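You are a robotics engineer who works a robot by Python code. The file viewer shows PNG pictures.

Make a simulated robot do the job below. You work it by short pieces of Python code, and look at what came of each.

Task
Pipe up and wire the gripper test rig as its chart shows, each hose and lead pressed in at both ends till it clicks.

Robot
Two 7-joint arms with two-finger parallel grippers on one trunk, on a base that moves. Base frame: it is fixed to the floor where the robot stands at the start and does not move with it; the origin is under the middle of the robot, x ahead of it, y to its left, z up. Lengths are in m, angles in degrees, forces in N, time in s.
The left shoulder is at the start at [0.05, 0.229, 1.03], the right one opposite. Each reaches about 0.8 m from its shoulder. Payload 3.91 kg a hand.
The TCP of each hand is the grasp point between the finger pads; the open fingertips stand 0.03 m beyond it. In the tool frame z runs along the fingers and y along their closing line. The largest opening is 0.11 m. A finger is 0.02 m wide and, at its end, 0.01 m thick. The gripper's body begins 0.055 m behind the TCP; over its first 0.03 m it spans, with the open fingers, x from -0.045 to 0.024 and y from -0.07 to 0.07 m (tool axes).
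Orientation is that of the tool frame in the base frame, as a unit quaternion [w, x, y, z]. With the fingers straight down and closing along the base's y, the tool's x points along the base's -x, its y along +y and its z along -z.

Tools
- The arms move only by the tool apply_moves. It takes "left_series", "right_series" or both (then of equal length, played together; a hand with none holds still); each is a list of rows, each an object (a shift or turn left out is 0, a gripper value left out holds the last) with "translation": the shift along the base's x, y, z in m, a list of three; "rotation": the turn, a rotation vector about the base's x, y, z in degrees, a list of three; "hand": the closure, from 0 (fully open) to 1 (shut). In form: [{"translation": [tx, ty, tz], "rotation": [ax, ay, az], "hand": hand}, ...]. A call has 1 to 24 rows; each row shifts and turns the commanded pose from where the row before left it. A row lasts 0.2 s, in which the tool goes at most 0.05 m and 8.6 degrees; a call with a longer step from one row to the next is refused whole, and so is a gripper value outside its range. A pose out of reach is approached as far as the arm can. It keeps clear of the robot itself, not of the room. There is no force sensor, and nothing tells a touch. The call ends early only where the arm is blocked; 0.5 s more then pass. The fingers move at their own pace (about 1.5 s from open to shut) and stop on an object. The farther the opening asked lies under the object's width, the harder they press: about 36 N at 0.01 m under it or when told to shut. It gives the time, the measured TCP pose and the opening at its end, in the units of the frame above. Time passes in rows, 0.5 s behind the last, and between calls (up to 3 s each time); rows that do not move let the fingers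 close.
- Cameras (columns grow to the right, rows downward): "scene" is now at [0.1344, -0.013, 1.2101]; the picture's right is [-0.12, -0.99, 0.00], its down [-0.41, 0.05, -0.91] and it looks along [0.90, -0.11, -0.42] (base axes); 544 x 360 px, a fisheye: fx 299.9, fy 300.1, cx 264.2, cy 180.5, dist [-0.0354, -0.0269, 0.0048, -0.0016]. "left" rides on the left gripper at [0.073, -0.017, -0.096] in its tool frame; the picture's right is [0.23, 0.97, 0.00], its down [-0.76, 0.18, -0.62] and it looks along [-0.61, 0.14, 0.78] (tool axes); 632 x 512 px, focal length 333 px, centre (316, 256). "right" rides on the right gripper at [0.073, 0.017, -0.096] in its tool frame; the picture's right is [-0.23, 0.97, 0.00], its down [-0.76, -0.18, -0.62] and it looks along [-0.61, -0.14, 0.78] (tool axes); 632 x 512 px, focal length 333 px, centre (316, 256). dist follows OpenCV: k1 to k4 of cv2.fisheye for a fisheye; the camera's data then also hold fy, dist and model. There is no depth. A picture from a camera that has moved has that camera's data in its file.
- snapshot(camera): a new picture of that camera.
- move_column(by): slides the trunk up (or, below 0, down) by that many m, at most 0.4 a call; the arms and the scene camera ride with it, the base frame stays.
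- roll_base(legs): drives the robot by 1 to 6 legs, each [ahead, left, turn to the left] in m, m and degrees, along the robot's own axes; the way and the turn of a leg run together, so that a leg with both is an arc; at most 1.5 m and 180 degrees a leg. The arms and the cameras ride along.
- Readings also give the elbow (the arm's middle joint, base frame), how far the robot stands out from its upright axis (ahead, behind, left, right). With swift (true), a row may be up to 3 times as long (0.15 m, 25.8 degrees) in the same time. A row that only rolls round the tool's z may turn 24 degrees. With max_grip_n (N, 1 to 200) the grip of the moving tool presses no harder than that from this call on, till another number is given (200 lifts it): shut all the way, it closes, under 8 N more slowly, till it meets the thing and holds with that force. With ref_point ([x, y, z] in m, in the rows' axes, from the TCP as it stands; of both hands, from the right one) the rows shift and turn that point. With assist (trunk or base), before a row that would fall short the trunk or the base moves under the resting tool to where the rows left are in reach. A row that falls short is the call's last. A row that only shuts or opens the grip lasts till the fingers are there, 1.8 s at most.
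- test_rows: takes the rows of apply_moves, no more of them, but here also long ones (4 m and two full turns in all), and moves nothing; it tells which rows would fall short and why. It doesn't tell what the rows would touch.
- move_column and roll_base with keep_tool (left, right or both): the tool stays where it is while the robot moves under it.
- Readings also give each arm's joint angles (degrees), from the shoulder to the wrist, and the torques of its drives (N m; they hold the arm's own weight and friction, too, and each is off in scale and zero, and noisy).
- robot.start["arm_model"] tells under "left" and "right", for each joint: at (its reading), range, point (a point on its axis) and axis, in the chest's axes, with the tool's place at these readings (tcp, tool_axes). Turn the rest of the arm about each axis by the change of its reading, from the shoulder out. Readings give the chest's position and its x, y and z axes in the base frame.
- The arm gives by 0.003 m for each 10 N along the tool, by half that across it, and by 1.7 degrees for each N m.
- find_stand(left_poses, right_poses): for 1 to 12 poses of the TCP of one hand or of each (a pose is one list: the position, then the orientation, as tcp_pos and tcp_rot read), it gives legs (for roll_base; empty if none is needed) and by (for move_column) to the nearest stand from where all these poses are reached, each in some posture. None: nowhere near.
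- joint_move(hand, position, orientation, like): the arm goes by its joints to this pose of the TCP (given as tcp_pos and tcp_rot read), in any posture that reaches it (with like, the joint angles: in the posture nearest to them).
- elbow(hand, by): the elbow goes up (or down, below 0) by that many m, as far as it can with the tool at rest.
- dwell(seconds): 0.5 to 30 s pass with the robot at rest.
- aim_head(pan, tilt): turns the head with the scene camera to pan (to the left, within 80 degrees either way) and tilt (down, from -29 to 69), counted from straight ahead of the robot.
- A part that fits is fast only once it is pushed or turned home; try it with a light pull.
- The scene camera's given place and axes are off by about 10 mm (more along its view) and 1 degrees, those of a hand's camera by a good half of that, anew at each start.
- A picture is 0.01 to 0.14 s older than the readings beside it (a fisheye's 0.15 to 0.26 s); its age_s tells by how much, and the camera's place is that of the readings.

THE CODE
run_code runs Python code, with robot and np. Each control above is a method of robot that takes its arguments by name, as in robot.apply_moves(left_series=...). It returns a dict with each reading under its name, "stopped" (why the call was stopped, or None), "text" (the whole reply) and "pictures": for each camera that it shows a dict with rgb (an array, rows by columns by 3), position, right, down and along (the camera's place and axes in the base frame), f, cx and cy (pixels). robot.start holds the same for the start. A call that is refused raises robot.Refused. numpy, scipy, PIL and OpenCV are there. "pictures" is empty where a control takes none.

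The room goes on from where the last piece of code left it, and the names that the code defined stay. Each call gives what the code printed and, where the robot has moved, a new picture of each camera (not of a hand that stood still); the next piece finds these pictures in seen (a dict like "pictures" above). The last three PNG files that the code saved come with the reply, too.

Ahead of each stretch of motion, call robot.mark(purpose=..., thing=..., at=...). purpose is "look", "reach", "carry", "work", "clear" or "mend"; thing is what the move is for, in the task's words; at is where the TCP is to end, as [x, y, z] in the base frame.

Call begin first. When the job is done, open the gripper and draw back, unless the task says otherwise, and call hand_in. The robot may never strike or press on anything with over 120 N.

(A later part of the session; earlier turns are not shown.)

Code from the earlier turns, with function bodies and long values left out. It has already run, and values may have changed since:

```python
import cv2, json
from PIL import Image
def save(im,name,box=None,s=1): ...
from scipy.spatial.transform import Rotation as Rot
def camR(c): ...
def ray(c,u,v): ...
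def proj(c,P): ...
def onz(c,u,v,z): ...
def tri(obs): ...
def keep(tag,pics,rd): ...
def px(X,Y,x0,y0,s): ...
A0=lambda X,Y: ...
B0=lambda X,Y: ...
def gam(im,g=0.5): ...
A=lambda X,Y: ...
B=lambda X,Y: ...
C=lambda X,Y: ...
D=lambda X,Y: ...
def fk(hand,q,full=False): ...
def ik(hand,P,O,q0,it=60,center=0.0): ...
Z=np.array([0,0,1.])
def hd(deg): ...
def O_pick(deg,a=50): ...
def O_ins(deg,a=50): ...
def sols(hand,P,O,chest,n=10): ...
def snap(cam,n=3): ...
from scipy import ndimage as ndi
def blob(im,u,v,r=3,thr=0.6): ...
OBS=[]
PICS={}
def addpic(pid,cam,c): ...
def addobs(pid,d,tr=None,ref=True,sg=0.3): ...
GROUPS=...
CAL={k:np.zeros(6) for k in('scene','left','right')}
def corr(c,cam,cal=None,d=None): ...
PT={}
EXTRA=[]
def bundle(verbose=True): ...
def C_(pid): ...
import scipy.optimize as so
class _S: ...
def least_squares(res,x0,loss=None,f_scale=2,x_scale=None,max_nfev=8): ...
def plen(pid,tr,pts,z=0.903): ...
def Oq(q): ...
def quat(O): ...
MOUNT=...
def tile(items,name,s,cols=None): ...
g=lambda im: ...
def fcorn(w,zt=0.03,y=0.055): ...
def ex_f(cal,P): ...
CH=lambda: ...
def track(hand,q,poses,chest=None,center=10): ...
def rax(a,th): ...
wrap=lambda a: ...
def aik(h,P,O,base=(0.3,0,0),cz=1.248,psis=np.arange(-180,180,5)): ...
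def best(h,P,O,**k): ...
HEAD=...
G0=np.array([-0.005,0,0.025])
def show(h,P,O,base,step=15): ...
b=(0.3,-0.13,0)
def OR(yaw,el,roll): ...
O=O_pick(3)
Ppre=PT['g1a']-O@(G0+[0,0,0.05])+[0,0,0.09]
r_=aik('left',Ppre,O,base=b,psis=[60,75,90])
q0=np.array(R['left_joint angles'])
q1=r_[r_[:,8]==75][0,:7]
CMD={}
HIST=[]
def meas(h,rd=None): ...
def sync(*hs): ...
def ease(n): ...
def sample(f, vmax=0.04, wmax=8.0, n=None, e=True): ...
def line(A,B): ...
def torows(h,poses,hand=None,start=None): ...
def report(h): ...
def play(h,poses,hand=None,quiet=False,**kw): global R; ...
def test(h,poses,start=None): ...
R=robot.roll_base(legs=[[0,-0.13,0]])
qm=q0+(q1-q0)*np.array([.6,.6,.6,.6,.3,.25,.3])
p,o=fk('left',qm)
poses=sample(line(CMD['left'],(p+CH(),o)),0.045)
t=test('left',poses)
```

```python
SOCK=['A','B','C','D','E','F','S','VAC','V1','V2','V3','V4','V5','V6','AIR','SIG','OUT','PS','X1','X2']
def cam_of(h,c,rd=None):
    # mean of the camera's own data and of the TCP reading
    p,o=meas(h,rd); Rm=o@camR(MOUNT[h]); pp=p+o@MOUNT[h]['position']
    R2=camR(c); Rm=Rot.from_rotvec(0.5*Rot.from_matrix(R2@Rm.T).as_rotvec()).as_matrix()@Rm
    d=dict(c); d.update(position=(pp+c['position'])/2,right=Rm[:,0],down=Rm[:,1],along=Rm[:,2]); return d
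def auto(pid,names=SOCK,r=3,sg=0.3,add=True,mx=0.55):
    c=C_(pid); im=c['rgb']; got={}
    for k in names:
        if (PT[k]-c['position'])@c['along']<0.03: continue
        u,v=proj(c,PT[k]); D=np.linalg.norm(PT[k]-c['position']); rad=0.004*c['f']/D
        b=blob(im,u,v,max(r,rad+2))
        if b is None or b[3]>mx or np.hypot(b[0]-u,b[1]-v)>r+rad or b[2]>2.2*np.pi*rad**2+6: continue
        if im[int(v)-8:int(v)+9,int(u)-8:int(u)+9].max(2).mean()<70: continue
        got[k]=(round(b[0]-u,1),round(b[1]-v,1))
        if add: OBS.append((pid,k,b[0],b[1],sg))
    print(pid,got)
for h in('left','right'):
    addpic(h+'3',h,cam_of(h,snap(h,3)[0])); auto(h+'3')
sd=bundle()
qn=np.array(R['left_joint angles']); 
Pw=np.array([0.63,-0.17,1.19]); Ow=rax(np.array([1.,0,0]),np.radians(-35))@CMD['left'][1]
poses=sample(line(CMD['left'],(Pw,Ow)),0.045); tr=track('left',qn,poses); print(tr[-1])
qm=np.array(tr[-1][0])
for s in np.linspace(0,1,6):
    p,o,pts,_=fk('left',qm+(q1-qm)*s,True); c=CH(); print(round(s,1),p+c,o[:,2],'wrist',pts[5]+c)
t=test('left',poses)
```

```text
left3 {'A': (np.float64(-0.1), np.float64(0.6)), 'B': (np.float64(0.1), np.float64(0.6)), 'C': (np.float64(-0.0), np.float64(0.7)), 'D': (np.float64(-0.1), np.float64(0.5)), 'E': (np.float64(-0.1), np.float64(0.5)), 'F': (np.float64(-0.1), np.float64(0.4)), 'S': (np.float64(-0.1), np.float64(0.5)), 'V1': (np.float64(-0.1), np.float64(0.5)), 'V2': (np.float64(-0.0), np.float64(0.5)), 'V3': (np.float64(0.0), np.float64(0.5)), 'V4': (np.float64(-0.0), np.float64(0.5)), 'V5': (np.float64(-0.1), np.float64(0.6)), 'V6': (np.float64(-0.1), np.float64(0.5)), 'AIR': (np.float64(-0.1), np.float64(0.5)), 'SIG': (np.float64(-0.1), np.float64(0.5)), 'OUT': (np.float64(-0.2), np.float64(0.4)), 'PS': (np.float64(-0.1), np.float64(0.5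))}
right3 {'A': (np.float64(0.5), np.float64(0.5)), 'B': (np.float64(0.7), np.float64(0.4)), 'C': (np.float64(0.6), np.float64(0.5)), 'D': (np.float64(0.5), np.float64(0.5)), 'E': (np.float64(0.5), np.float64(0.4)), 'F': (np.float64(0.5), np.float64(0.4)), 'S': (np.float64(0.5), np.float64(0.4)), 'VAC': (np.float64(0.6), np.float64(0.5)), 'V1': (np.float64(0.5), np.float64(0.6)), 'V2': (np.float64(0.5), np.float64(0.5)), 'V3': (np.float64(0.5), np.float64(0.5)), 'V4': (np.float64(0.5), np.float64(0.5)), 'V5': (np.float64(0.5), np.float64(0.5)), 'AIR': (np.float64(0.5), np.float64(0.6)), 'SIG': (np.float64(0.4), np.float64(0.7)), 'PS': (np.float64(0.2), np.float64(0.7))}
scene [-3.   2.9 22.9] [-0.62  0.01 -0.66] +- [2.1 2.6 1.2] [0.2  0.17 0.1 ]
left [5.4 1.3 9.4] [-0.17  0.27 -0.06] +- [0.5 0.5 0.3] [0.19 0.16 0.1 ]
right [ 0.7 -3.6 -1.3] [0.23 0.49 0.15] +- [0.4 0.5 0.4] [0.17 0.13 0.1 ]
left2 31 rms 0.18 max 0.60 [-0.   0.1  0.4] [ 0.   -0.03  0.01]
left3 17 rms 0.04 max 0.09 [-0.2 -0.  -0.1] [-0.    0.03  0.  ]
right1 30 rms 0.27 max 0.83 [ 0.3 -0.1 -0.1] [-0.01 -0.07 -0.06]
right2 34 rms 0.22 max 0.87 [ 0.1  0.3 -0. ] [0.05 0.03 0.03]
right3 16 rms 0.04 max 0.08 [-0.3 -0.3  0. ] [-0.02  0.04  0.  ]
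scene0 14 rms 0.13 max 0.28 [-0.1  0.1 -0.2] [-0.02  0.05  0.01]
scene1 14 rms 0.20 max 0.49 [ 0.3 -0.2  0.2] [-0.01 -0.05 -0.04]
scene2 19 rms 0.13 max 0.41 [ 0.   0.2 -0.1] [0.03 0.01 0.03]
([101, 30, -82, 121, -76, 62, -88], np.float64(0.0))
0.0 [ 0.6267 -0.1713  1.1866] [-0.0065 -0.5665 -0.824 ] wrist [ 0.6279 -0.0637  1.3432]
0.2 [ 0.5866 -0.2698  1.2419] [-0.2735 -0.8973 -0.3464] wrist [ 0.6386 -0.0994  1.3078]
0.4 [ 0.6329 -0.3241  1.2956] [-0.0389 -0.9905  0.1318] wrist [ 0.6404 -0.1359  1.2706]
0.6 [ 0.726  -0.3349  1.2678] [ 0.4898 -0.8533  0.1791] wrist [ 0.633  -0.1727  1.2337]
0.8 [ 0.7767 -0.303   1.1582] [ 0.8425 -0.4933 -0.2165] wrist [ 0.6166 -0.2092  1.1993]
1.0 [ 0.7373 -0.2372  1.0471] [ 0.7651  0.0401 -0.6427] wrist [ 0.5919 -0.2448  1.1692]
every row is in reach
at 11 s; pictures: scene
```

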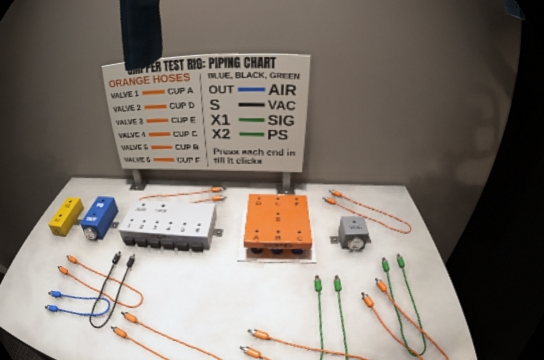

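```python
W2H=lambda w:1-w/0.11
play('left',poses,hand=W2H(0.034))
R=robot.joint_move(hand='left',position=Ppre.tolist(),orientation=quat(O_pick(3)),like=q1.tolist()); CMD['left']=(Ppre,O_pick(3)); report('left')
```

```text
left t 13.0 tcp [ 0.6307 -0.1687  1.1875] err mm [ 0.7  1.3 -2.5] deg [ 0.23  0.28 -0.24] w 0.0337 q [108, 31, -89, 120, -71, 56, -90] 
left t 17.1 tcp [ 0.7386 -0.2341  1.0464] err mm [ 0.4  0.5 -0.4] deg [ 0.14 -0.05  0.23] w 0.0337 q [72, -4, -90, 99, 23, -105, -83]
at 17 s; pictures: scene, left
```

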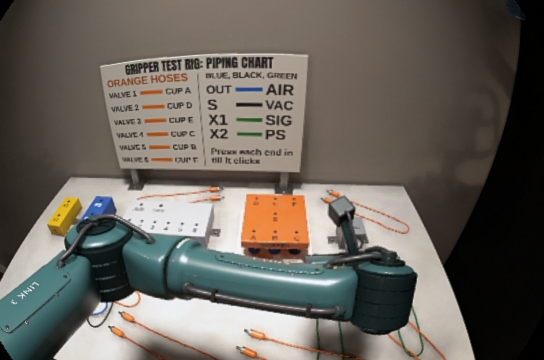

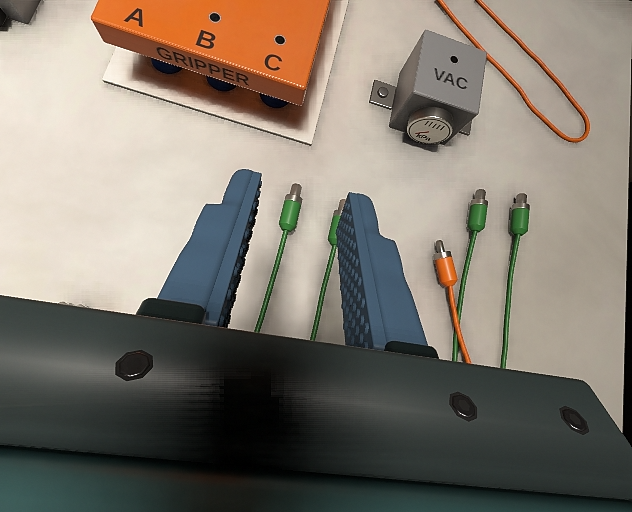

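```python
_auto=auto
def grab(h,pid=None,n=3):
    c=cam_of(h,snap(h,n)[0]); pid=pid or h[0]+str(len(PICS)); addpic(pid,h,c); PICS[pid]['cmd']=CMD[h]; PICS[pid]['meas']=meas(h); return pid
np.set_printoptions(legacy='1.25')
pid=grab('left'); print(pid); auto(pid,['B','C','VAC'],r=5)
im=PICS[pid]['c']['rgb']
for k in('g1a','g2a','g2b','o4a'): print(k,proj(C_(pid),PT[k]))
tile([(im,(260,175,330,245)),(im,(425,180,495,250)),(im,(420,225,490,295)),(im,(240,5,310,75))],'a.png',10,2)
```

```text
l11
l11 {'B': (1.3, -3.0), 'C': (1.7, -3.1), 'VAC': (2.9, -3.4)}
g1a [286.8526 216.5159]
g2a [474.9753 218.5514]
g2b [516.6869 222.9349]
o4a [443.5789 270.9584]
at 17 s; pictures: a.png
```

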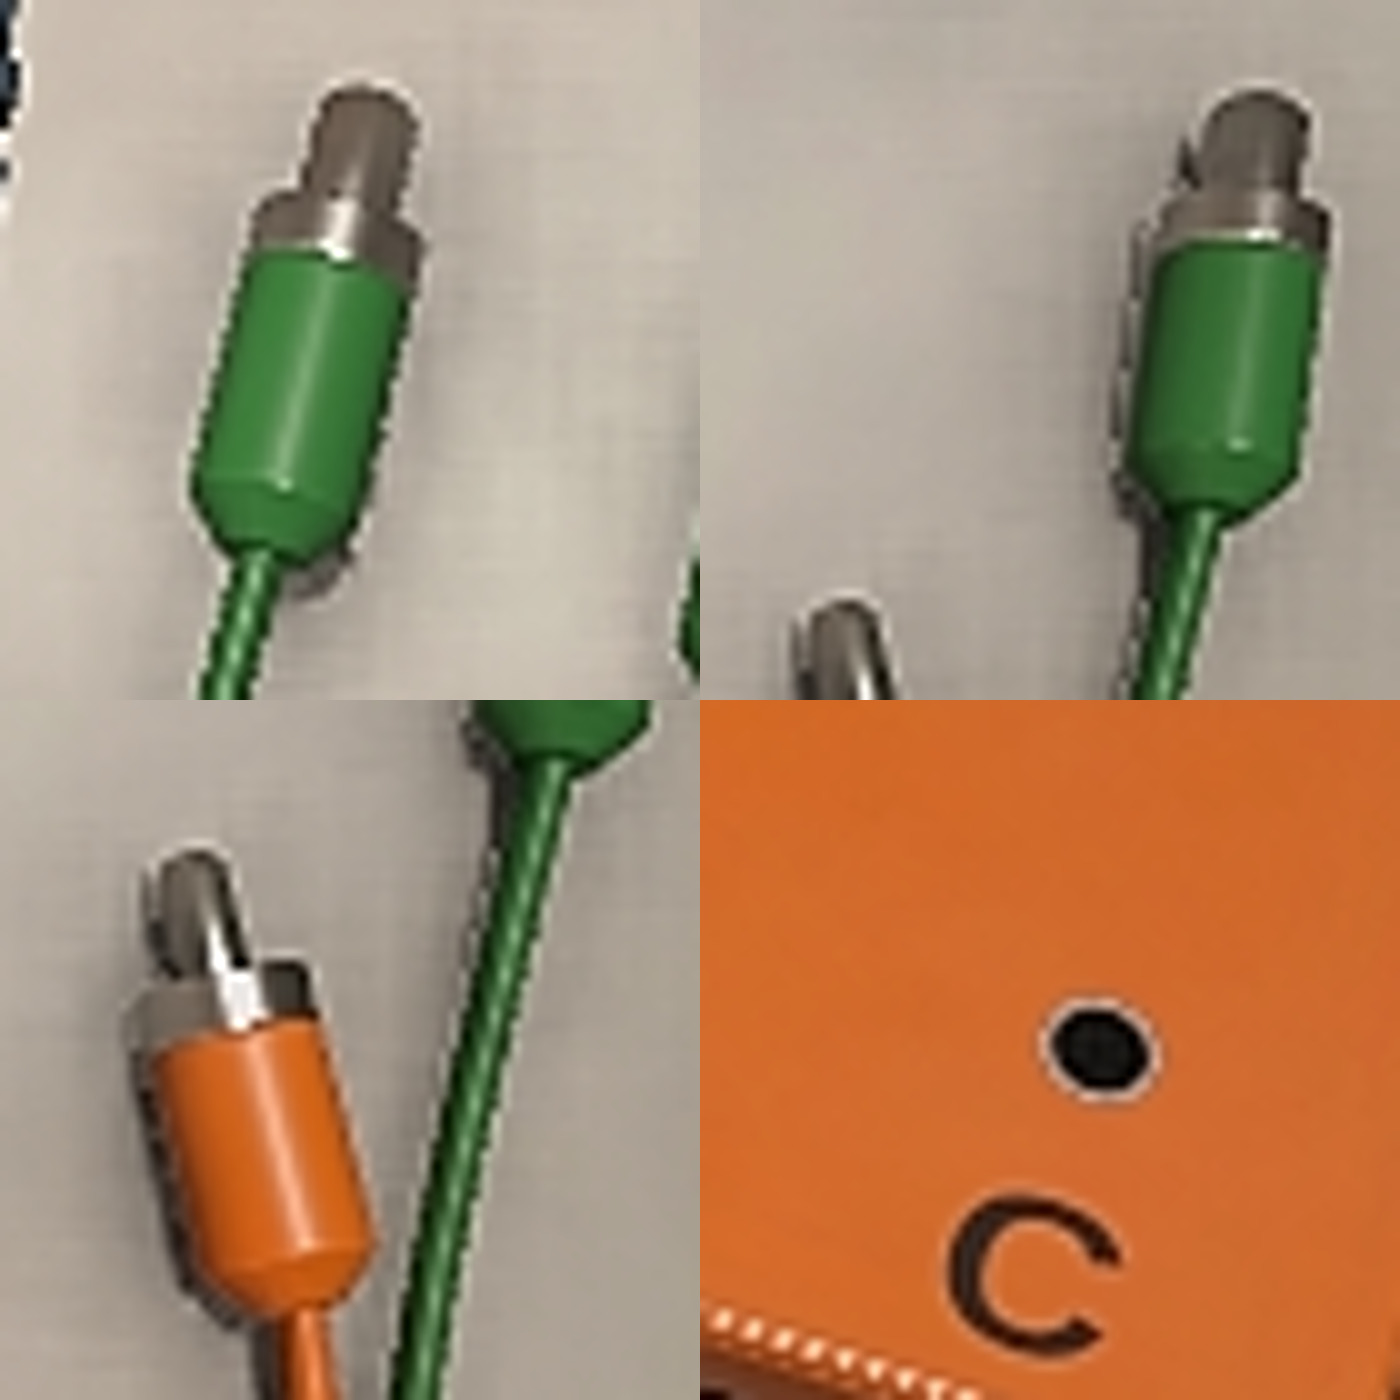

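```python
def cmask(im,col):
    f=im.astype(np.float32); r,g,b_=f[...,0],f[...,1],f[...,2]; m=f.max(2)+8
    if col=='g': return (g-np.maximum(r,b_))/m
    if col=='o': return (r-b_)/m*0.55-0.06
    if col=='b': return (b_-r)/m*0.5
def ccent(im,u,v,col,rad,op):
    m=cmask(im,col)>0.15; k=cv2.getStructuringElement(cv2.MORPH_ELLIPSE,(op,op))
    m=cv2.morphologyEx(m.astype(np.uint8),cv2.MORPH_OPEN,k); lab,n=ndi.label(m); i=lab[int(round(v)),int(round(u))]
    if i==0: return None
    y,x=ndi.center_of_mass(lab==i); return x,y
for k in('g1a','g2a','g2b','o4a'):
    u,v=proj(C_(pid),PT[k]); cc=ccent(im,u+2,v-3,k[0],0,7); print(k,cc); OBS.append((pid,k,cc[0],cc[1],0.6))
sd=bundle()
for k in('g1a','g1b','o4a','C','B','VAC','PS'): print(k,PT[k],np.round(sd[k]*1e3,1))
c=C_(pid); z=PT['g1a'][2]
f=lambda X,Y:onz(c,*px(X,Y,260,175,10),z)
tip,sh,col,cone,rear=f(368,95),f(345,218),f(333,272),f(277,503),f(262,552)
print('lengths',[round(np.linalg.norm(x-tip),4) for x in(sh,col,cone,rear)],'dia',np.linalg.norm(f(218,370)-f(385,410)),np.linalg.norm(f(308,140)-f(412,162)),'head',np.degrees(np.arctan2(*(tip-rear)[1::-1])))
f=lambda X,Y:onz(c,*px(X,Y-700,420,225,10),z)
tip,sh,col,cone,rear=f(190,858),f(216,985),f(238,1042),f(290,1265),f(300,1312)
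print('lengths',[round(np.linalg.norm(x-tip),4) for x in(sh,col,cone,rear)],'dia',np.linalg.norm(f(180,1170)-f(348,1125)),np.linalg.norm(f(160,925)-f(238,905)))
f=lambda X,Y:onz(c,*px(X-700,Y-700,240,5,10),PT['C'][2]); print('hole',np.linalg.norm(f(1050,1042)-f(1152,1058)))
```

```text
g1a (289.278431372549, 215.25294117647059)
g2a (476.9956236323851, 217.55361050328227)
g2b (519.2850877192982, 221.3684210526316)
o4a (446.2262521588946, 272.8151986183074)
scene [-2.6  1.8 23.4] [-0.6   0.05 -0.66] +- [2.1 2.4 1. ] [0.19 0.16 0.1 ]
left [5.6 1.1 9.4] [-0.28  0.16 -0.08] +- [0.3 0.3 0.3] [0.11 0.1  0.09]
right [ 0.8 -3.9 -1.4] [0.12 0.46 0.16] +- [0.3 0.3 0.4] [0.1  0.09 0.1 ]
l11 7 rms 0.20 max 0.61 [-0.   0.2 -0.3] [ 0.01  0.01 -0.01]
left2 31 rms 0.18 max 0.60 [0.  0.  0.4] [-0.01 -0.03  0.01]
left3 17 rms 0.04 max 0.11 [-0.2 -0.  -0.1] [0.   0.03 0.01]
right1 30 rms 0.31 max 0.82 [ 0.4 -0.1 -0.2] [-0.01 -0.07 -0.06]
right2 34 rms 0.23 max 0.91 [-0.   0.2  0.3] [0.05 0.03 0.02]
right3 16 rms 0.05 max 0.12 [-0.3 -0.3  0.1] [-0.02  0.03  0.01]
scene0 14 rms 0.15 max 0.38 [-0.   0.1 -0.2] [-0.01  0.04  0.01]
scene1 14 rms 0.22 max 0.50 [ 0.3 -0.2  0.2] [-0.01 -0.05 -0.05]
scene2 19 rms 0.13 max 0.41 [-0.1  0.1 -0.1] [0.01 0.01 0.04]
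g1a [ 0.7935 -0.2322  0.9062] [1.  0.8 1.4]
g1b [ 0.7911 -0.2722  0.9063] [1.3 1.1 1.5]
o4a [ 0.779  -0.3674  0.9071] [1.  1.1 1.5]
C [ 0.8961 -0.1974  0.9575] [1.  0.7 1.2]
B [ 0.8972 -0.153   0.9575] [1.  0.7 1.2]
VAC [ 0.9373 -0.3285  0.9484] [1.7 1.  1.7]
PS [0.9953 0.3038 0.9492] [2.  1.5 1.9]
lengths [0.0105, 0.0151, 0.0345, 0.0386] dia 0.013300768872918955 0.008382843845634803 head 0.13196439428820456
lengths [0.0109, 0.0158, 0.0345, 0.0384] dia 0.015953561695626395 0.007460902209524718
hole 0.006916957491122973
at 17 s; pictures: none, as the robot has not moved
```

```python
AA=50.
dT=np.array([np.cos(np.radians(AA)),0,np.sin(np.radians(AA))]); nT=np.array([np.sin(np.radians(AA)),0,-np.cos(np.radians(AA))])
TIP0=0.042*dT-0.0204*nT
head=0.5; tipW=PT['g1a']+hd(head)*0.0265
O=O_pick(head); Pg=tipW-O@TIP0
play('left',sample(line(CMD['left'],(Pg+[0,0,0.025],O)),0.035))
pid=grab('left'); print(pid); auto(pid,['C','VAC'],r=5)
im=PICS[pid]['c']['rgb']; u,v=proj(C_(pid),PT['g1a']); print(u,v)
save(im,'a.png',(int(u)-70,int(v)-80,int(u)+70,int(v)+60),8)
```

```text
left t 18.3 tcp [ 0.7762 -0.232   0.9506] err mm [-1.8  0.3 -1. ] deg [-0.04 -0.05 -0.14] w 0.0337 q [66, -2, -98, 88, 16, -88, -82] 
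l12
l12 {}
293.066504352199 232.19187198793674
at 18 s; pictures: scene, left, a.png
```

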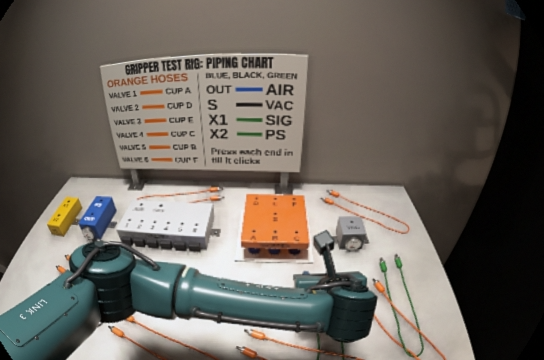

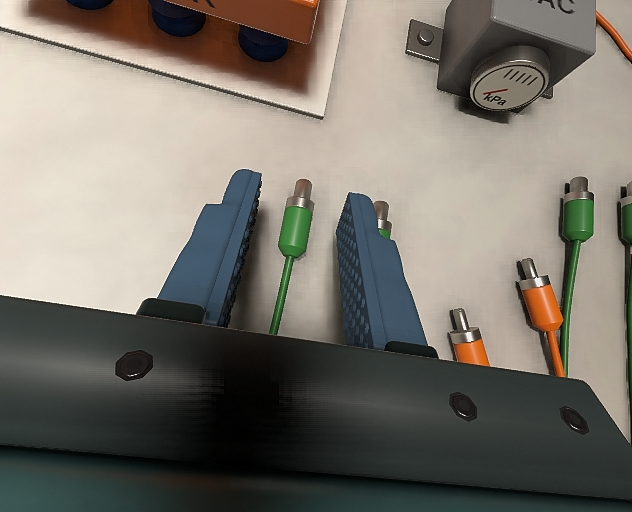

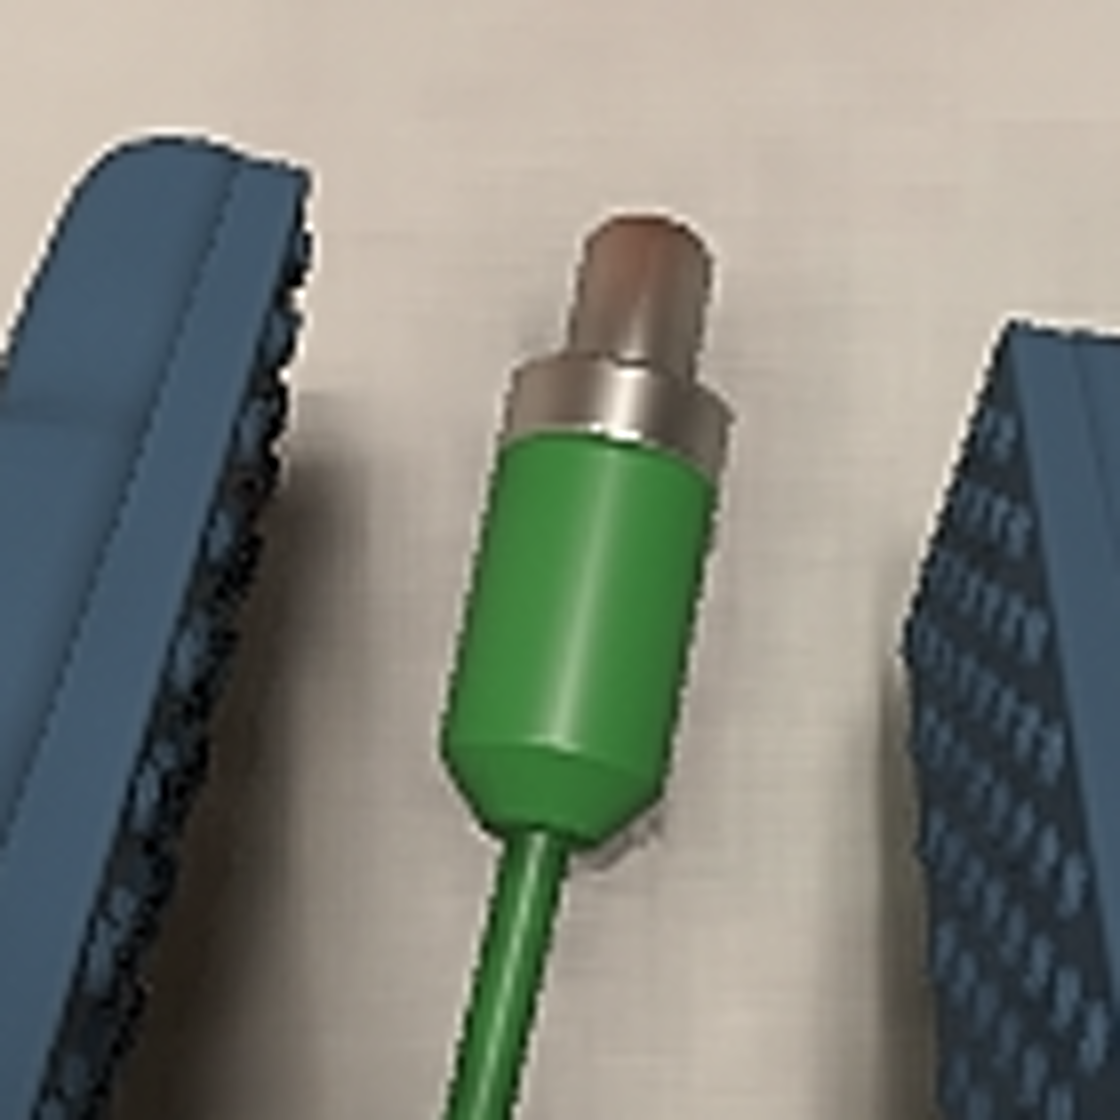

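```python
SH=dict(rt={'g':0.004,'o':0.003,'b':0.004,'k':0.003},Lt=0.010,R=0.007,Lc=0.015,Lb=0.034,Le=0.040,re=0.0035,ch=0.0007)
def contour(c,tip,d,col,sh=None,parts='tsbcr',smax=0.033):
    # points on the plug's outline and the 3D tangent along each edge; d points to the tip
    sh=sh or SH; rt=sh['rt'][col]; cp=np.array(c['position']); P=[];Tn=[];K=[]
    w=cp-tip; w=w-d*(w@d); D=np.linalg.norm(w); w/=D; s_=np.cross(d,w)
    def side(r,ss,k,r2=None):
        for sg in(-1,1):
            for s in ss:
                rr=r if r2 is None else r+(r2-r)*(s-sh['Lb'])/(sh['Le']-sh['Lb'])
                ca=rr/D; n=ca*w+sg*np.sqrt(1-ca*ca)*s_
                P.append(tip-d*s+rr*n); Tn.append(d if r2 is None else -d*(sh['Le']-sh['Lb'])+n*(r2-r)); K.append(k)
    def ring(s,r,angs,k,sign=1):
        for a in np.radians(angs):
            P.append(tip-d*s+r*(sign*np.cos(a)*w+np.sin(a)*s_)); Tn.append(-sign*np.sin(a)*w+np.cos(a)*s_); K.append(k)
    fr=lambda s:1 if (cp-(tip-d*s))@d<0 else -1   # 1: seen from the rear
    if 't' in parts:
        side(rt,np.linspace(0.002,sh['Lt']-0.003,6),'t'); ring(0,rt-sh['ch'],np.linspace(-45,45,7),'e',fr(0))
    if 's' in parts: ring(sh['Lt'],sh['R'],[-68,-60,-52,52,60,68],'s',fr(sh['Lt']))
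    if 'c' in parts: ring(sh['Lc'],sh['R'],np.linspace(-60,60,11),'c')
    if 'b' in parts: side(sh['R'],np.arange(sh['Lc']+0.0015,smax,0.0012),'b')
    if 'r' in parts: side(sh['R'],sh['Lb']+np.linspace(.3,.7,3)*(sh['Le']-sh['Lb']),'r',sh['re'])
    return np.array(P),np.array(Tn),np.array(K)
def edges(c,P,Tn,K,col,rng_=3):
    im=c['rgb'].astype(np.float32); uv=proj(c,P); t=proj(c,P+Tn/np.linalg.norm(Tn,axis=1)[:,None]*1e-4)-uv; t/=np.linalg.norm(t,axis=1)[:,None]
    n=np.stack([-t[:,1],t[:,0]],1); o=np.arange(-rng_-1,rng_+1.01,0.25); pr=0
    for a in(-1,0,1):
        X=uv[:,None,:]+n[:,None,:]*o[None,:,None]+t[:,None,:]*a*0.8
        pr=pr+cv2.remap(im,X[...,0].astype(np.float32),X[...,1].astype(np.float32),cv2.INTER_LINEAR,borderMode=cv2.BORDER_REPLICATE)/3
    g=np.linalg.norm(ndi.gaussian_filter1d(pr,2.2,axis=1,order=1),axis=2)*4
    g=g[:,4:-4]*np.exp(-0.5*(o[4:-4]/(rng_*1.2))**2); oo=o[4:-4]; i=np.clip(g.argmax(1),1,len(oo)-2); j=np.arange(len(P))
    a,b_,c_=g[j,i-1],g[j,i],g[j,i+1]; off=oo[i]+0.25*np.clip(0.5*(a-c_)/(a-2*b_+c_-1e-9),-1,1)
    w=np.clip((b_-6)/20,0,1)*(np.abs(off)<rng_-0.3)
    return uv+n*off[:,None],n,w
def fitplug(c,f,x0,sig,col,parts='tsbcr',smax=0.033,rngs=(6,4,2.5,1.5,1.5),prior=None,mask=None):
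    # f: x -> (tip,d,shape)
    x=np.array(x0,float); prior=np.array(x0 if prior is None else prior,float)
    for rg in rngs:
        tip,d,sh=f(x); P,Tn,K=contour(c,tip,d,col,sh,parts,smax); E,n,w=edges(c,P,Tn,K,col,rg)
        if mask is not None: w=w*mask(P,K)
        def res(y):
            tip,d,sh=f(y); Q=contour(c,tip,d,col,sh,parts,smax)[0]
            return np.r_[((proj(c,Q)-E)*n).sum(1)*w/0.4,(y-prior)/sig]
        s=so.least_squares(res,x,loss='soft_l1',x_scale=np.minimum(sig,0.01),max_nfev=30); x=s.x
    e=s.fun[:len(w)]*0.4; return x,dict(rms=round(float(np.sqrt((e**2).sum()/max((w**2).sum(),1e-6))),2),n=round(float(w.sum()),1),E=E,w=w,K=K,e=e)
def draw(c,items,name=None,s=8,half=55,ctr=None,pts=()):
    uv=np.vstack([proj(c,contour(c,*it)[0]) for it in items]); u,v=(ctr if ctr is not None else uv.mean(0)); u0=int(np.clip(u-half,0,632-2*half)); v0=int(np.clip(v-half,0,512-2*half))
    im=cv2.resize(np.ascontiguousarray(gam(c['rgb'],0.75)[v0:v0+2*half,u0:u0+2*half]),None,fx=s,fy=s,interpolation=cv2.INTER_CUBIC)
    T_=lambda p:tuple(np.round((p-[u0,v0]+.5)*s-.5).astype(int).tolist())
    for p in uv: cv2.circle(im,T_(p),2,(255,0,255),-1)
    for p,cl in pts: cv2.circle(im,T_(p),2,cl,-1)
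    if name: Image.fromarray(im).save(name)
    return im
def flat(z,sh=None): return lambda x:(np.array([x[0],x[1],z])+hd(x[2])*0.0265,hd(x[2]),sh or SH)
def mksh(y,col): return dict(SH,rt={col:y[0]},Lt=y[1],R=y[2],Lb=y[3],Le=y[4],re=y[5])
ims=[]
for p_,k,h0 in(('l12','g1a',0.5),('l12','g2a',8),('l12','o4a',45),('l11','g1a',0.5)):
    c=C_(p_); col=k[0]; u,v=proj(c,PT[k]); cc=ccent(c['rgb'],u+2,v-3,col,0,9); p0=onz(c,*cc,0.9063)
    x,info=fitplug(c,flat(0.9063),[p0[0],p0[1],h0],np.array([.005,.005,15]),col)
    f=lambda y:(np.array([y[0],y[1],0.9063])+hd(y[2])*0.0265,hd(y[2]),mksh(y[3:],col))
    y,info=fitplug(c,f,np.r_[x,SH['rt'][col],.01,.007,.034,.04,.0035],np.array([.005,.005,15,.001,.002,.001,.0005,.0005,.001]),col,rngs=(2.5,1.5,1.5))
    print(p_,k,x,y[:3],np.round(y[3:]*1e3,2),info['rms'],info['n']); tip,d,sh=f(y); ims.append(draw(c,[(tip,d,col,sh)],None,7,50))
Image.fromarray(np.vstack([np.hstack(ims[:2]),np.hstack(ims[2:])])).save('a.png')
```

```text
l12 g1a [ 0.7928 -0.2329 -0.6114] [ 0.7931 -0.2328 -0.7325] [ 4.13 10.34  6.79 33.58 39.93  2.98] 0.32 68.1
l12 g2a [ 0.8314 -0.3878  0.2498] [ 0.8313 -0.388   0.0759] [ 4.3   9.32  7.17 34.48 39.94  3.13] 0.46 47.7
l12 o4a [ 0.7721 -0.372  43.9466] [ 0.7719 -0.3724 44.2148] [ 3.19  8.63  7.3  33.84 39.97  3.32] 0.6 36.4
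l11 g1a [ 0.7922 -0.2325 -0.0258] [ 0.7923 -0.2324 -0.2496] [ 4.11 10.42  6.83 34.14 39.87  2.46] 0.23 65.6
at 18 s; pictures: a.png
```

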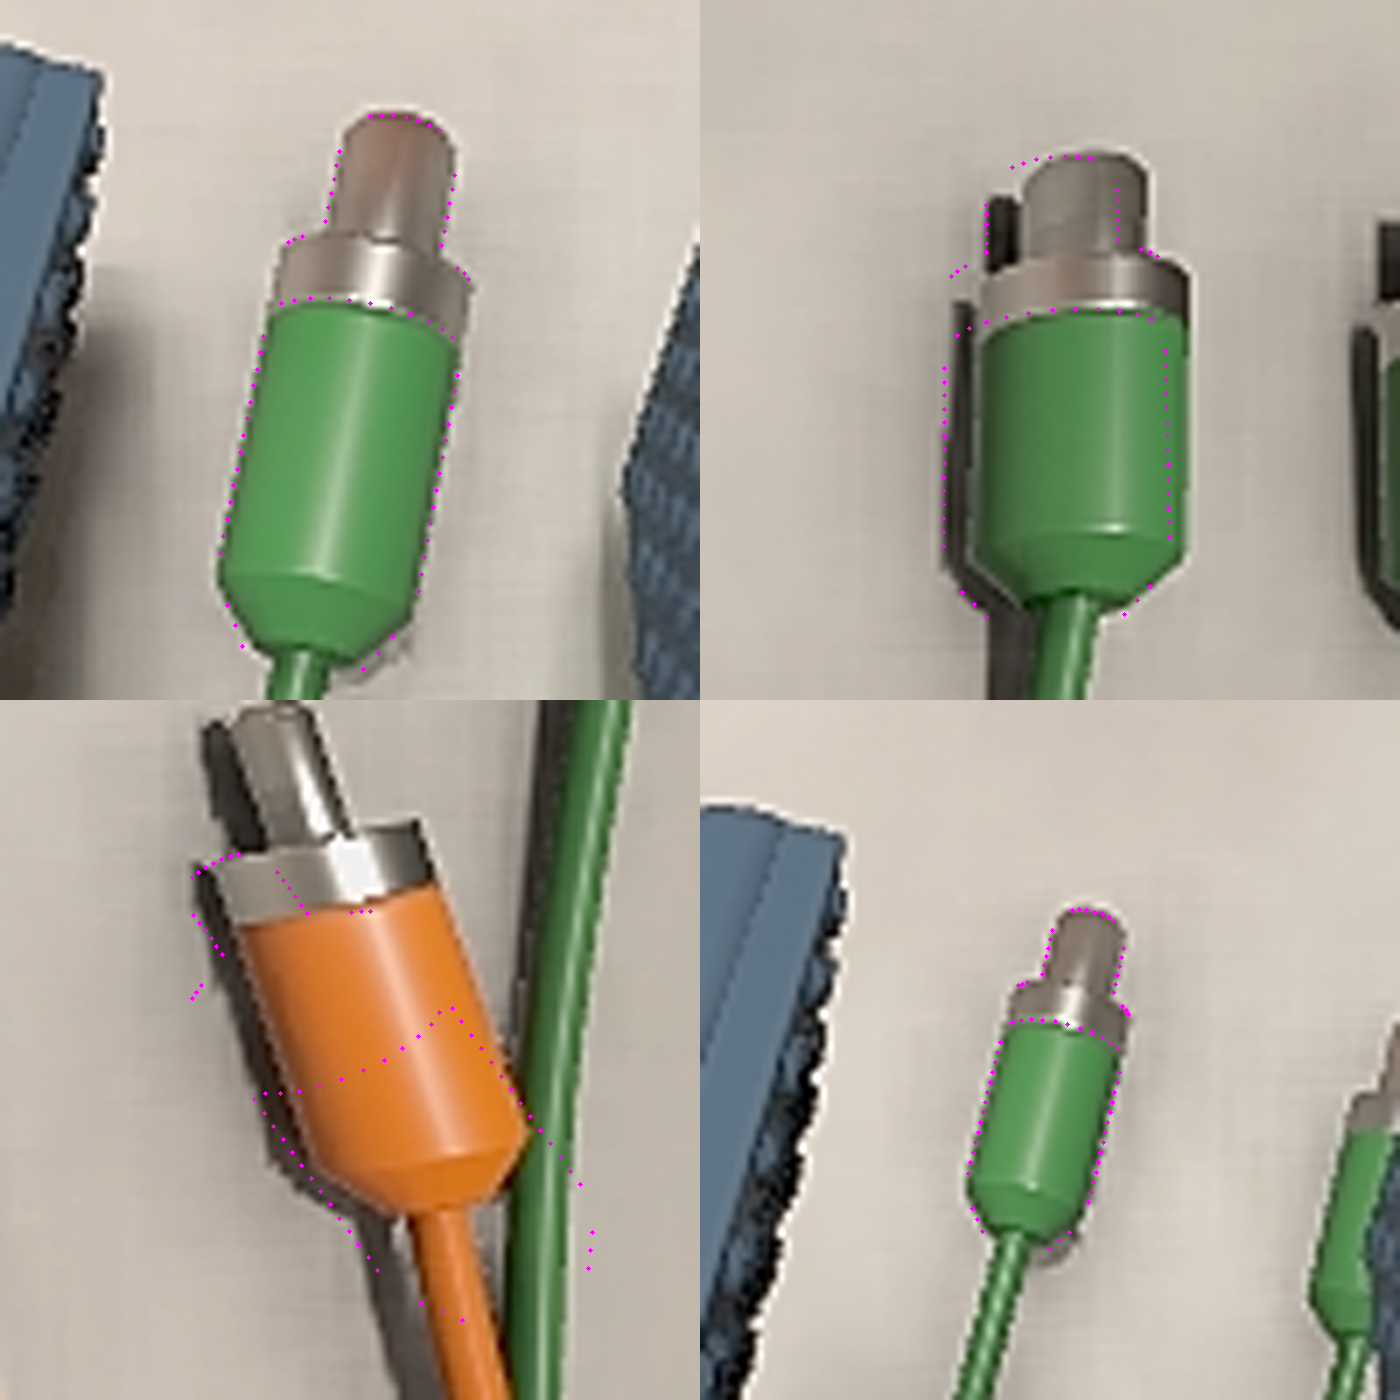

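```python
SH.update(Lt=0.0102,R=0.0069,Le=0.0385,re=0.004)
def edges(c,P,Tn,K,col,rng_=3):
    im=c['rgb'].astype(np.float32); uv=proj(c,P); t=proj(c,P+Tn/np.linalg.norm(Tn,axis=1)[:,None]*1e-4)-uv; t/=np.linalg.norm(t,axis=1)[:,None]
    n=np.stack([-t[:,1],t[:,0]],1); o=np.arange(-rng_-1,rng_+1.01,0.25); pr=0
    for a in(-1,0,1):
        X=uv[:,None,:]+n[:,None,:]*o[None,:,None]+t[:,None,:]*a*0.8
        pr=pr+cv2.remap(im,X[...,0].astype(np.float32),X[...,1].astype(np.float32),cv2.INTER_LINEAR,borderMode=cv2.BORDER_REPLICATE)/3
    g=np.linalg.norm(ndi.gaussian_filter1d(pr,2.2,axis=1,order=1),axis=2)*4
    if col!='k' and rng_>1.6:
        gc=np.abs(ndi.gaussian_filter1d(np.clip(cmask(pr,col),0.0,0.35),3,axis=1,order=1))*4*400
        m=np.isin(K,['b','c','r']); g[m]=gc[m]
        if rng_>3: g[~m]=0
    g=g[:,4:-4]*np.exp(-0.5*(o[4:-4]/(rng_*1.2))**2); oo=o[4:-4]; i=np.clip(g.argmax(1),1,len(oo)-2); j=np.arange(len(P))
    a,b_,c_=g[j,i-1],g[j,i],g[j,i+1]; off=oo[i]+0.25*np.clip(0.5*(a-c_)/(a-2*b_+c_-1e-9),-1,1)
    w=np.clip((b_-6)/20,0,1)*(np.abs(off)<rng_-0.3)
    return uv+n*off[:,None],n,w
ZP=0.9063
def locate(p_,k,h0,P0=None,z=None,rngs=None):
    c=C_(p_); col='k' if k.startswith('bk') else k[0]; z=z or ZP; P0=PT[k] if P0 is None else P0
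    rad=0.007*c['f']/np.linalg.norm(P0-c['position'])
    if col!='k':
        cc=ccent(c['rgb'],*proj(c,P0),col,0,max(3,int(rad*1.1)//2*2+1))
        if cc is not None: P0=onz(c,*cc,z)
    x,info=fitplug(c,flat(z),[P0[0],P0[1],h0],np.array([.005,.005,15]),col,rngs=rngs or((6,4,2.5,1.2,1.2) if rad>7 else(2.5,2,1.2,1.2)))
    return x,info,c,col
ims=[]; NEW=[]
for p_,ks in(('l12',['g1a','g2a','o4a']),('l11',['g1a','g2a','g2b','o4a']),('left3',['g1a','g2a','g2b','o4a']),('right3',['g1a','g2a','g2b','o4a']),('right2',['g1a','g2a','g2b','o4a'])):
    for k in ks:
        x,info,c,col=locate(p_,k,HEAD[k]); print(p_,k,x,info['rms'],info['n'])
        NEW.append((p_,k,*proj(c,[x[0],x[1],ZP]),0.4)); tip,d,sh=flat(ZP)(x); ims.append(draw(c,[(tip,d,col)],None,3,50) if p_[1]=='1' else draw(c,[(tip,d,col)],None,10,15))
ims+=[ims[0]*0]
Image.fromarray(np.vstack([np.hstack(ims[i:i+5]) for i in range(0,20,5)])).save('a.png')
```

```text
l12 g1a [ 0.793  -0.2328 -0.7732] 0.34 67.0
l12 g2a [ 0.8322 -0.3902 -1.8996] 0.32 68.2
l12 o4a [ 0.7801 -0.3682 24.0121] 0.33 65.4
l11 g1a [ 0.7923 -0.2324 -0.2288] 0.22 66.6
l11 g2a [ 0.8322 -0.3899 -1.5953] 0.25 67.2
l11 g2b [ 0.8396 -0.4308 -0.2863] 0.3 62.1
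l11 o4a [ 0.7798 -0.3678 23.9242] 0.23 62.2
left3 g1a [ 0.7918 -0.2315 -0.1488] 0.19 69.0
left3 g2a [ 0.8314 -0.3897 -1.1484] 0.25 68.6
left3 g2b [ 0.8387 -0.4306  0.2118] 0.23 67.7
left3 o4a [ 0.7008 -0.4063 51.6566] 0.45 39.1
right3 g1a [ 0.7921 -0.2323 -0.5329] 0.13 66.8
right3 g2a [ 0.8319 -0.3906 -2.0679] 0.17 68.0
right3 g2b [ 0.8393 -0.4314 -0.869 ] 0.17 69.0
right3 o4a [ 0.7791 -0.3684 23.8001] 0.14 69.0
right2 g1a [ 0.7918 -0.2319 -0.3663] 0.23 68.0
right2 g2a [ 0.8315 -0.3901 -2.0817] 0.18 69.0
right2 g2b [ 0.8388 -0.4311 -0.9027] 0.21 69.0
right2 o4a [ 0.7793 -0.3675 36.5083] 0.39 59.1
at 18 s; pictures: a.png
```

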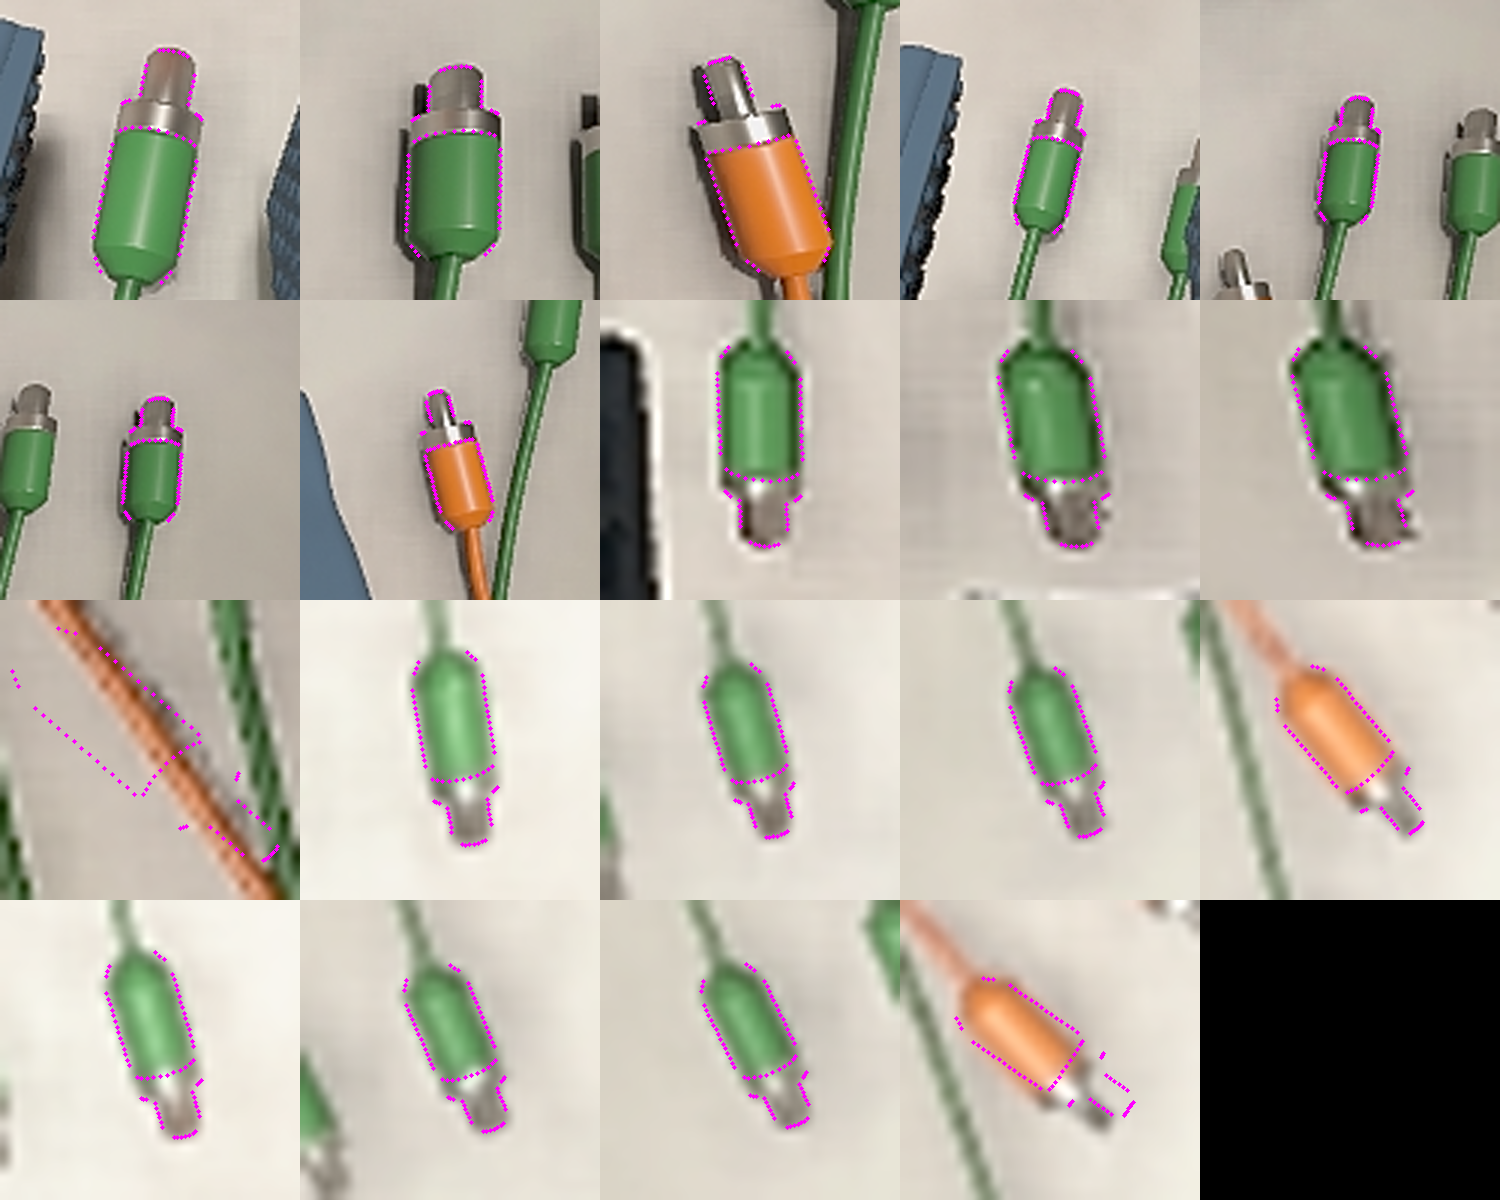

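```python
NEW=[o for o in NEW if not(o[1]=='o4a' and o[0] in('left3','right2'))]
OBS[:]=[o for o in OBS if o[1] not in('g1a','g2a','g2b','o4a')]+[(o[0],o[1],o[2],o[3],0.4 if o[0][1]=='1' else 0.25) for o in NEW]
GROUPS.append(['g1a','g2a','g2b','o4a'])
EXTRA.append(lambda cal,P:(np.array([P[k][2] for k in('g2a','g2b','o4a')])-P['g1a'][2])/0.0001)
sd=bundle()
for k in('g1a','g1b','g2a','o4a','C','B','VAC','PS'): print(k,PT[k],np.round(sd[k]*1e3,1))
```

```text
scene [-2.8  2.2 23.5] [-0.59  0.08 -0.71] +- [2.1 2.4 1.1] [0.19 0.16 0.1 ]
left [5.7 1.1 9.4] [-0.29  0.13 -0.09] +- [0.3 0.3 0.3] [0.1  0.09 0.09]
right [ 0.9 -4.  -1.4] [0.08 0.43 0.13] +- [0.3 0.3 0.4] [0.09 0.08 0.1 ]
l11 7 rms 0.08 max 0.21 [ 0.  -0.1 -0.1] [ 0.03  0.   -0.06]
l12 3 rms 0.08 max 0.14 [-0.2  0.2 -0.1] [0.   0.   0.03]
left2 30 rms 0.16 max 0.58 [0.1 0.1 0.2] [ 0.   -0.03  0.02]
left3 20 rms 0.05 max 0.12 [-0.2 -0.  -0. ] [-0.02  0.03  0.03]
right1 26 rms 0.28 max 0.91 [ 0.4 -0.1 -0.2] [-0.03 -0.06 -0.04]
right2 33 rms 0.21 max 0.90 [0.1 0.2 0.2] [0.05 0.02 0.03]
right3 20 rms 0.04 max 0.08 [-0.3 -0.3  0.1] [-0.01  0.03 -0.01]
scene0 10 rms 0.12 max 0.24 [-0.1  0.1 -0.4] [-0.    0.06  0.01]
scene1 10 rms 0.19 max 0.38 [ 0.2 -0.2  0.2] [-0.02 -0.05 -0.04]
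scene2 19 rms 0.13 max 0.41 [0.  0.1 0. ] [ 0.02 -0.01  0.03]
g1a [ 0.793  -0.2327  0.9048] [0.6 0.5 0.9]
g1b [ 0.7923 -0.273   0.9051] [1.1 1.  1.3]
g2a [ 0.8328 -0.3913  0.9048] [0.8 0.8 0.9]
o4a [ 0.7801 -0.3691  0.9048] [0.7 0.8 0.9]
C [ 0.8966 -0.1978  0.9574] [0.8 0.6 1. ]
B [ 0.8977 -0.1533  0.9574] [0.8 0.6 1. ]
VAC [ 0.9381 -0.3292  0.9479] [1.5 0.9 1.5]
PS [0.9963 0.304  0.9484] [1.8 1.3 1.7]
at 18 s; pictures: none, as the robot has not moved
```

```python
ZP=0.905
def toolpose(pid):
    h=PICS[pid]['cam']; c=C_(pid); m=corr(MOUNT[h],h); O=camR(c)@camR(m).T
    return c['position']-O@m['position'],O
x,info,c,col=locate('l12','g1a',0); print(x,info['rms'])
Pt,Ot=toolpose('l12'); print('true-cmd',(Pt-CMD['left'][0])*1e3)
O=O_pick(x[2]); tipW=np.array([x[0],x[1],ZP])+hd(x[2])*0.0265; Pg=tipW-O@TIP0
Pc=CMD['left'][0]+(Pg-Pt); print(Pg,Pc)
robot.mark(purpose='reach',thing='green lead, first plug',at=Pg.tolist())
poses=sample(line(CMD['left'],(Pc,O)),0.012)
play('left',poses+[poses[-1]],hand=[W2H(0.026)]*len(poses)+[W2H(0.003)])
pid=grab('left'); print(pid,toolpose(pid)[0])
save(PICS[pid]['c']['rgb'],'a.png',(230,150,370,290),8)
```

```text
[ 0.7932 -0.2326 -0.7387] 0.34
true-cmd [-2.0052  0.704  -1.1446]
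[ 0.7777 -0.2324  0.9254] [ 0.7797 -0.2331  0.9265]
left t 19.9 tcp [ 0.78   -0.2331  0.926 ] err mm [ 0.3  0.  -0.5] deg [ 0.03 -0.31  0.12] w 0.0123 q [64, -3, -100, 85, 14, -84, -82] 
l13 [ 0.7797 -0.2327  0.926 ]
at 20 s; pictures: scene, left, a.png
```

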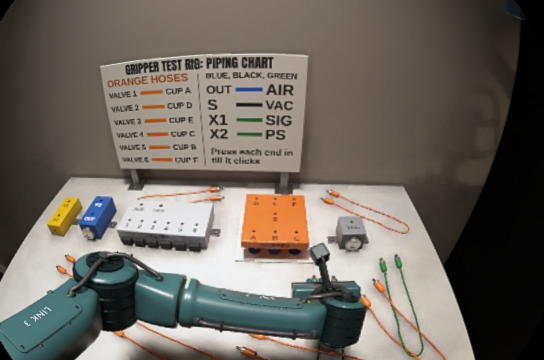

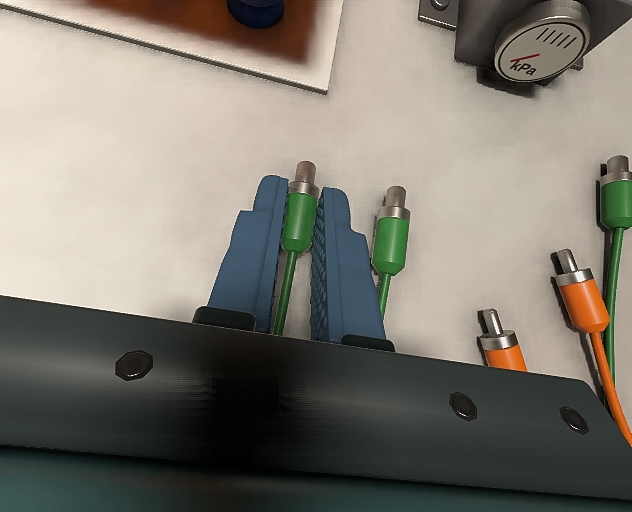

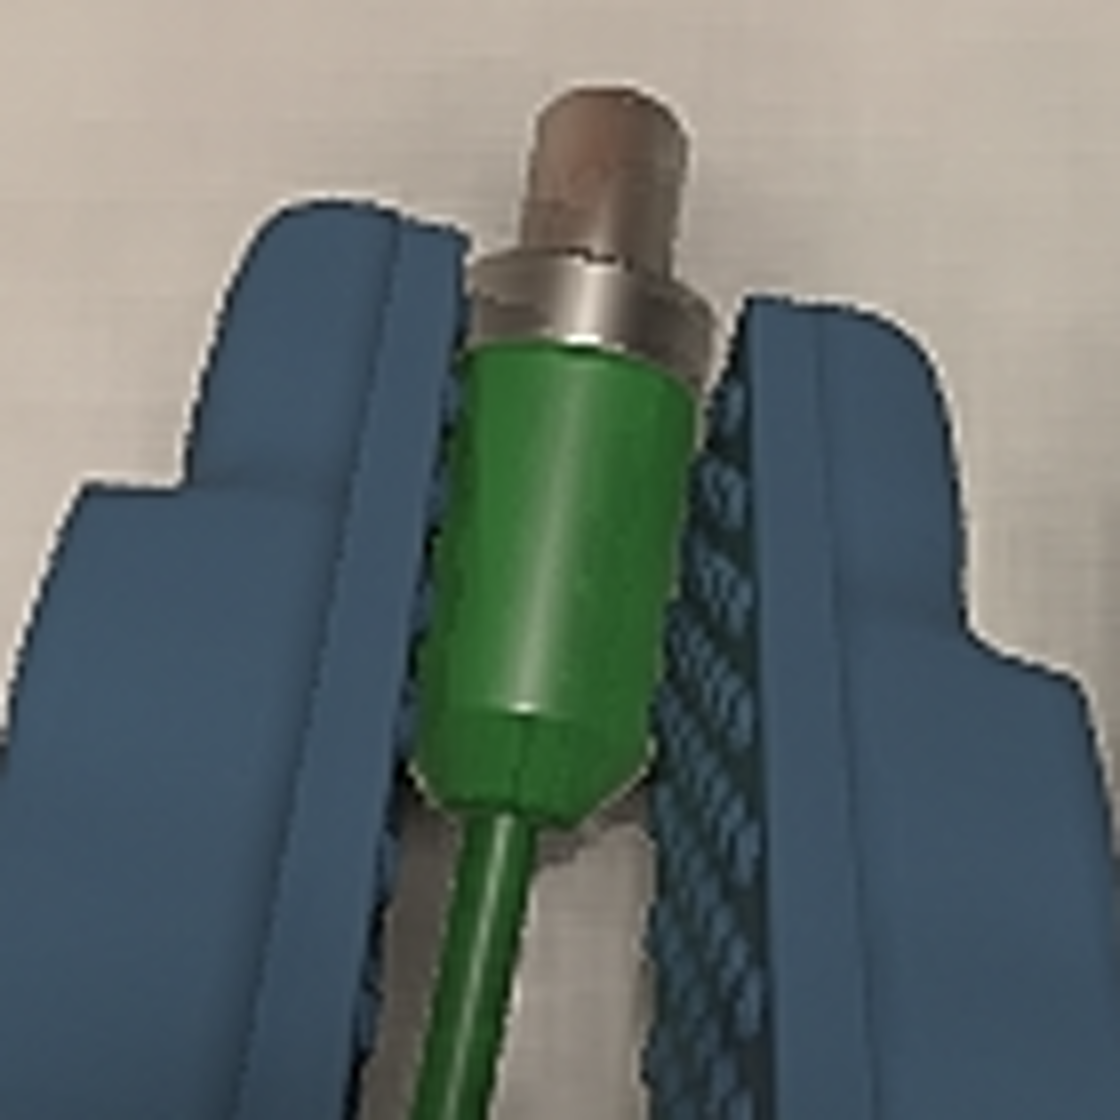

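```python
yT=np.array([0,1.,0])
def held(x): # d, y, n of the tip, yaw, pitch (deg)
    d=dT+yT*np.tan(np.radians(x[3]))+nT*np.tan(np.radians(x[4])); return x[0]*dT+x[1]*yT+x[2]*nT,d/np.linalg.norm(d),SH
def toolcam(pid):
    h=PICS[pid]['cam']; m=corr(MOUNT[h],h); m['rgb']=PICS[pid]['c']['rgb']; return m
def inhand(pid,col,x0,sig=(.004,.001,.001,2,2),prior=None,parts='tsbcr',rngs=(6,4,2.5,1.2,1.2),name=None,smax=0.033):
    c=toolcam(pid); x,info=fitplug(c,held,x0,np.array(sig),col,parts,smax,rngs,prior)
    print(pid,'in hand d,y,n mm',np.round(x[:3]*1e3,2),'yaw,pitch',np.round(x[3:],2),'rms',info['rms'],info['n'])
    if name: tip,d,sh=held(x); draw(c,[(tip,d,col)],name,8,60)
    return x
xh=inhand('l13','g',[0.040,0,-0.021,0,0],name='a.png')
xh2=inhand('l13','g',xh,sig=(.004,.003,.01,5,10),rngs=(1.2,1.2))
for k in('g2a','o4a','g1b'):
    x,info,c,col=locate('l13',k,24 if k=='o4a' else 0); print(k,x,info['rms'],PT[k])
    if k!='g1b': OBS.append(('l13',k,*proj(c,[x[0],x[1],ZP]),0.4))
sd=bundle(False); print(toolpose('l13')[0],PT['g2a'],CAL['left'])
```

```text
l13 in hand d,y,n mm [ 42.8   -0.18 -23.75] yaw,pitch [-1.83  6.55] rms 0.34 59.0
l13 in hand d,y,n mm [ 43.02  -0.15 -24.04] yaw,pitch [-1.8   7.22] rms 0.33 60.1
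g2a [ 0.8338 -0.3912  0.1914] 0.4 [ 0.8328 -0.3913  0.9048]
o4a [ 0.7813 -0.3688 24.7888] 0.37 [ 0.7801 -0.3691  0.9048]
g1b [ 0.7915 -0.2731 -1.0275] 0.46 [ 0.7923 -0.273   0.9051]
[ 0.7789 -0.2327  0.926 ] [ 0.8332 -0.3914  0.9047] [ 0.0057  0.001   0.0094 -0.0053  0.0022 -0.0017]
at 20 s; pictures: a.png
```

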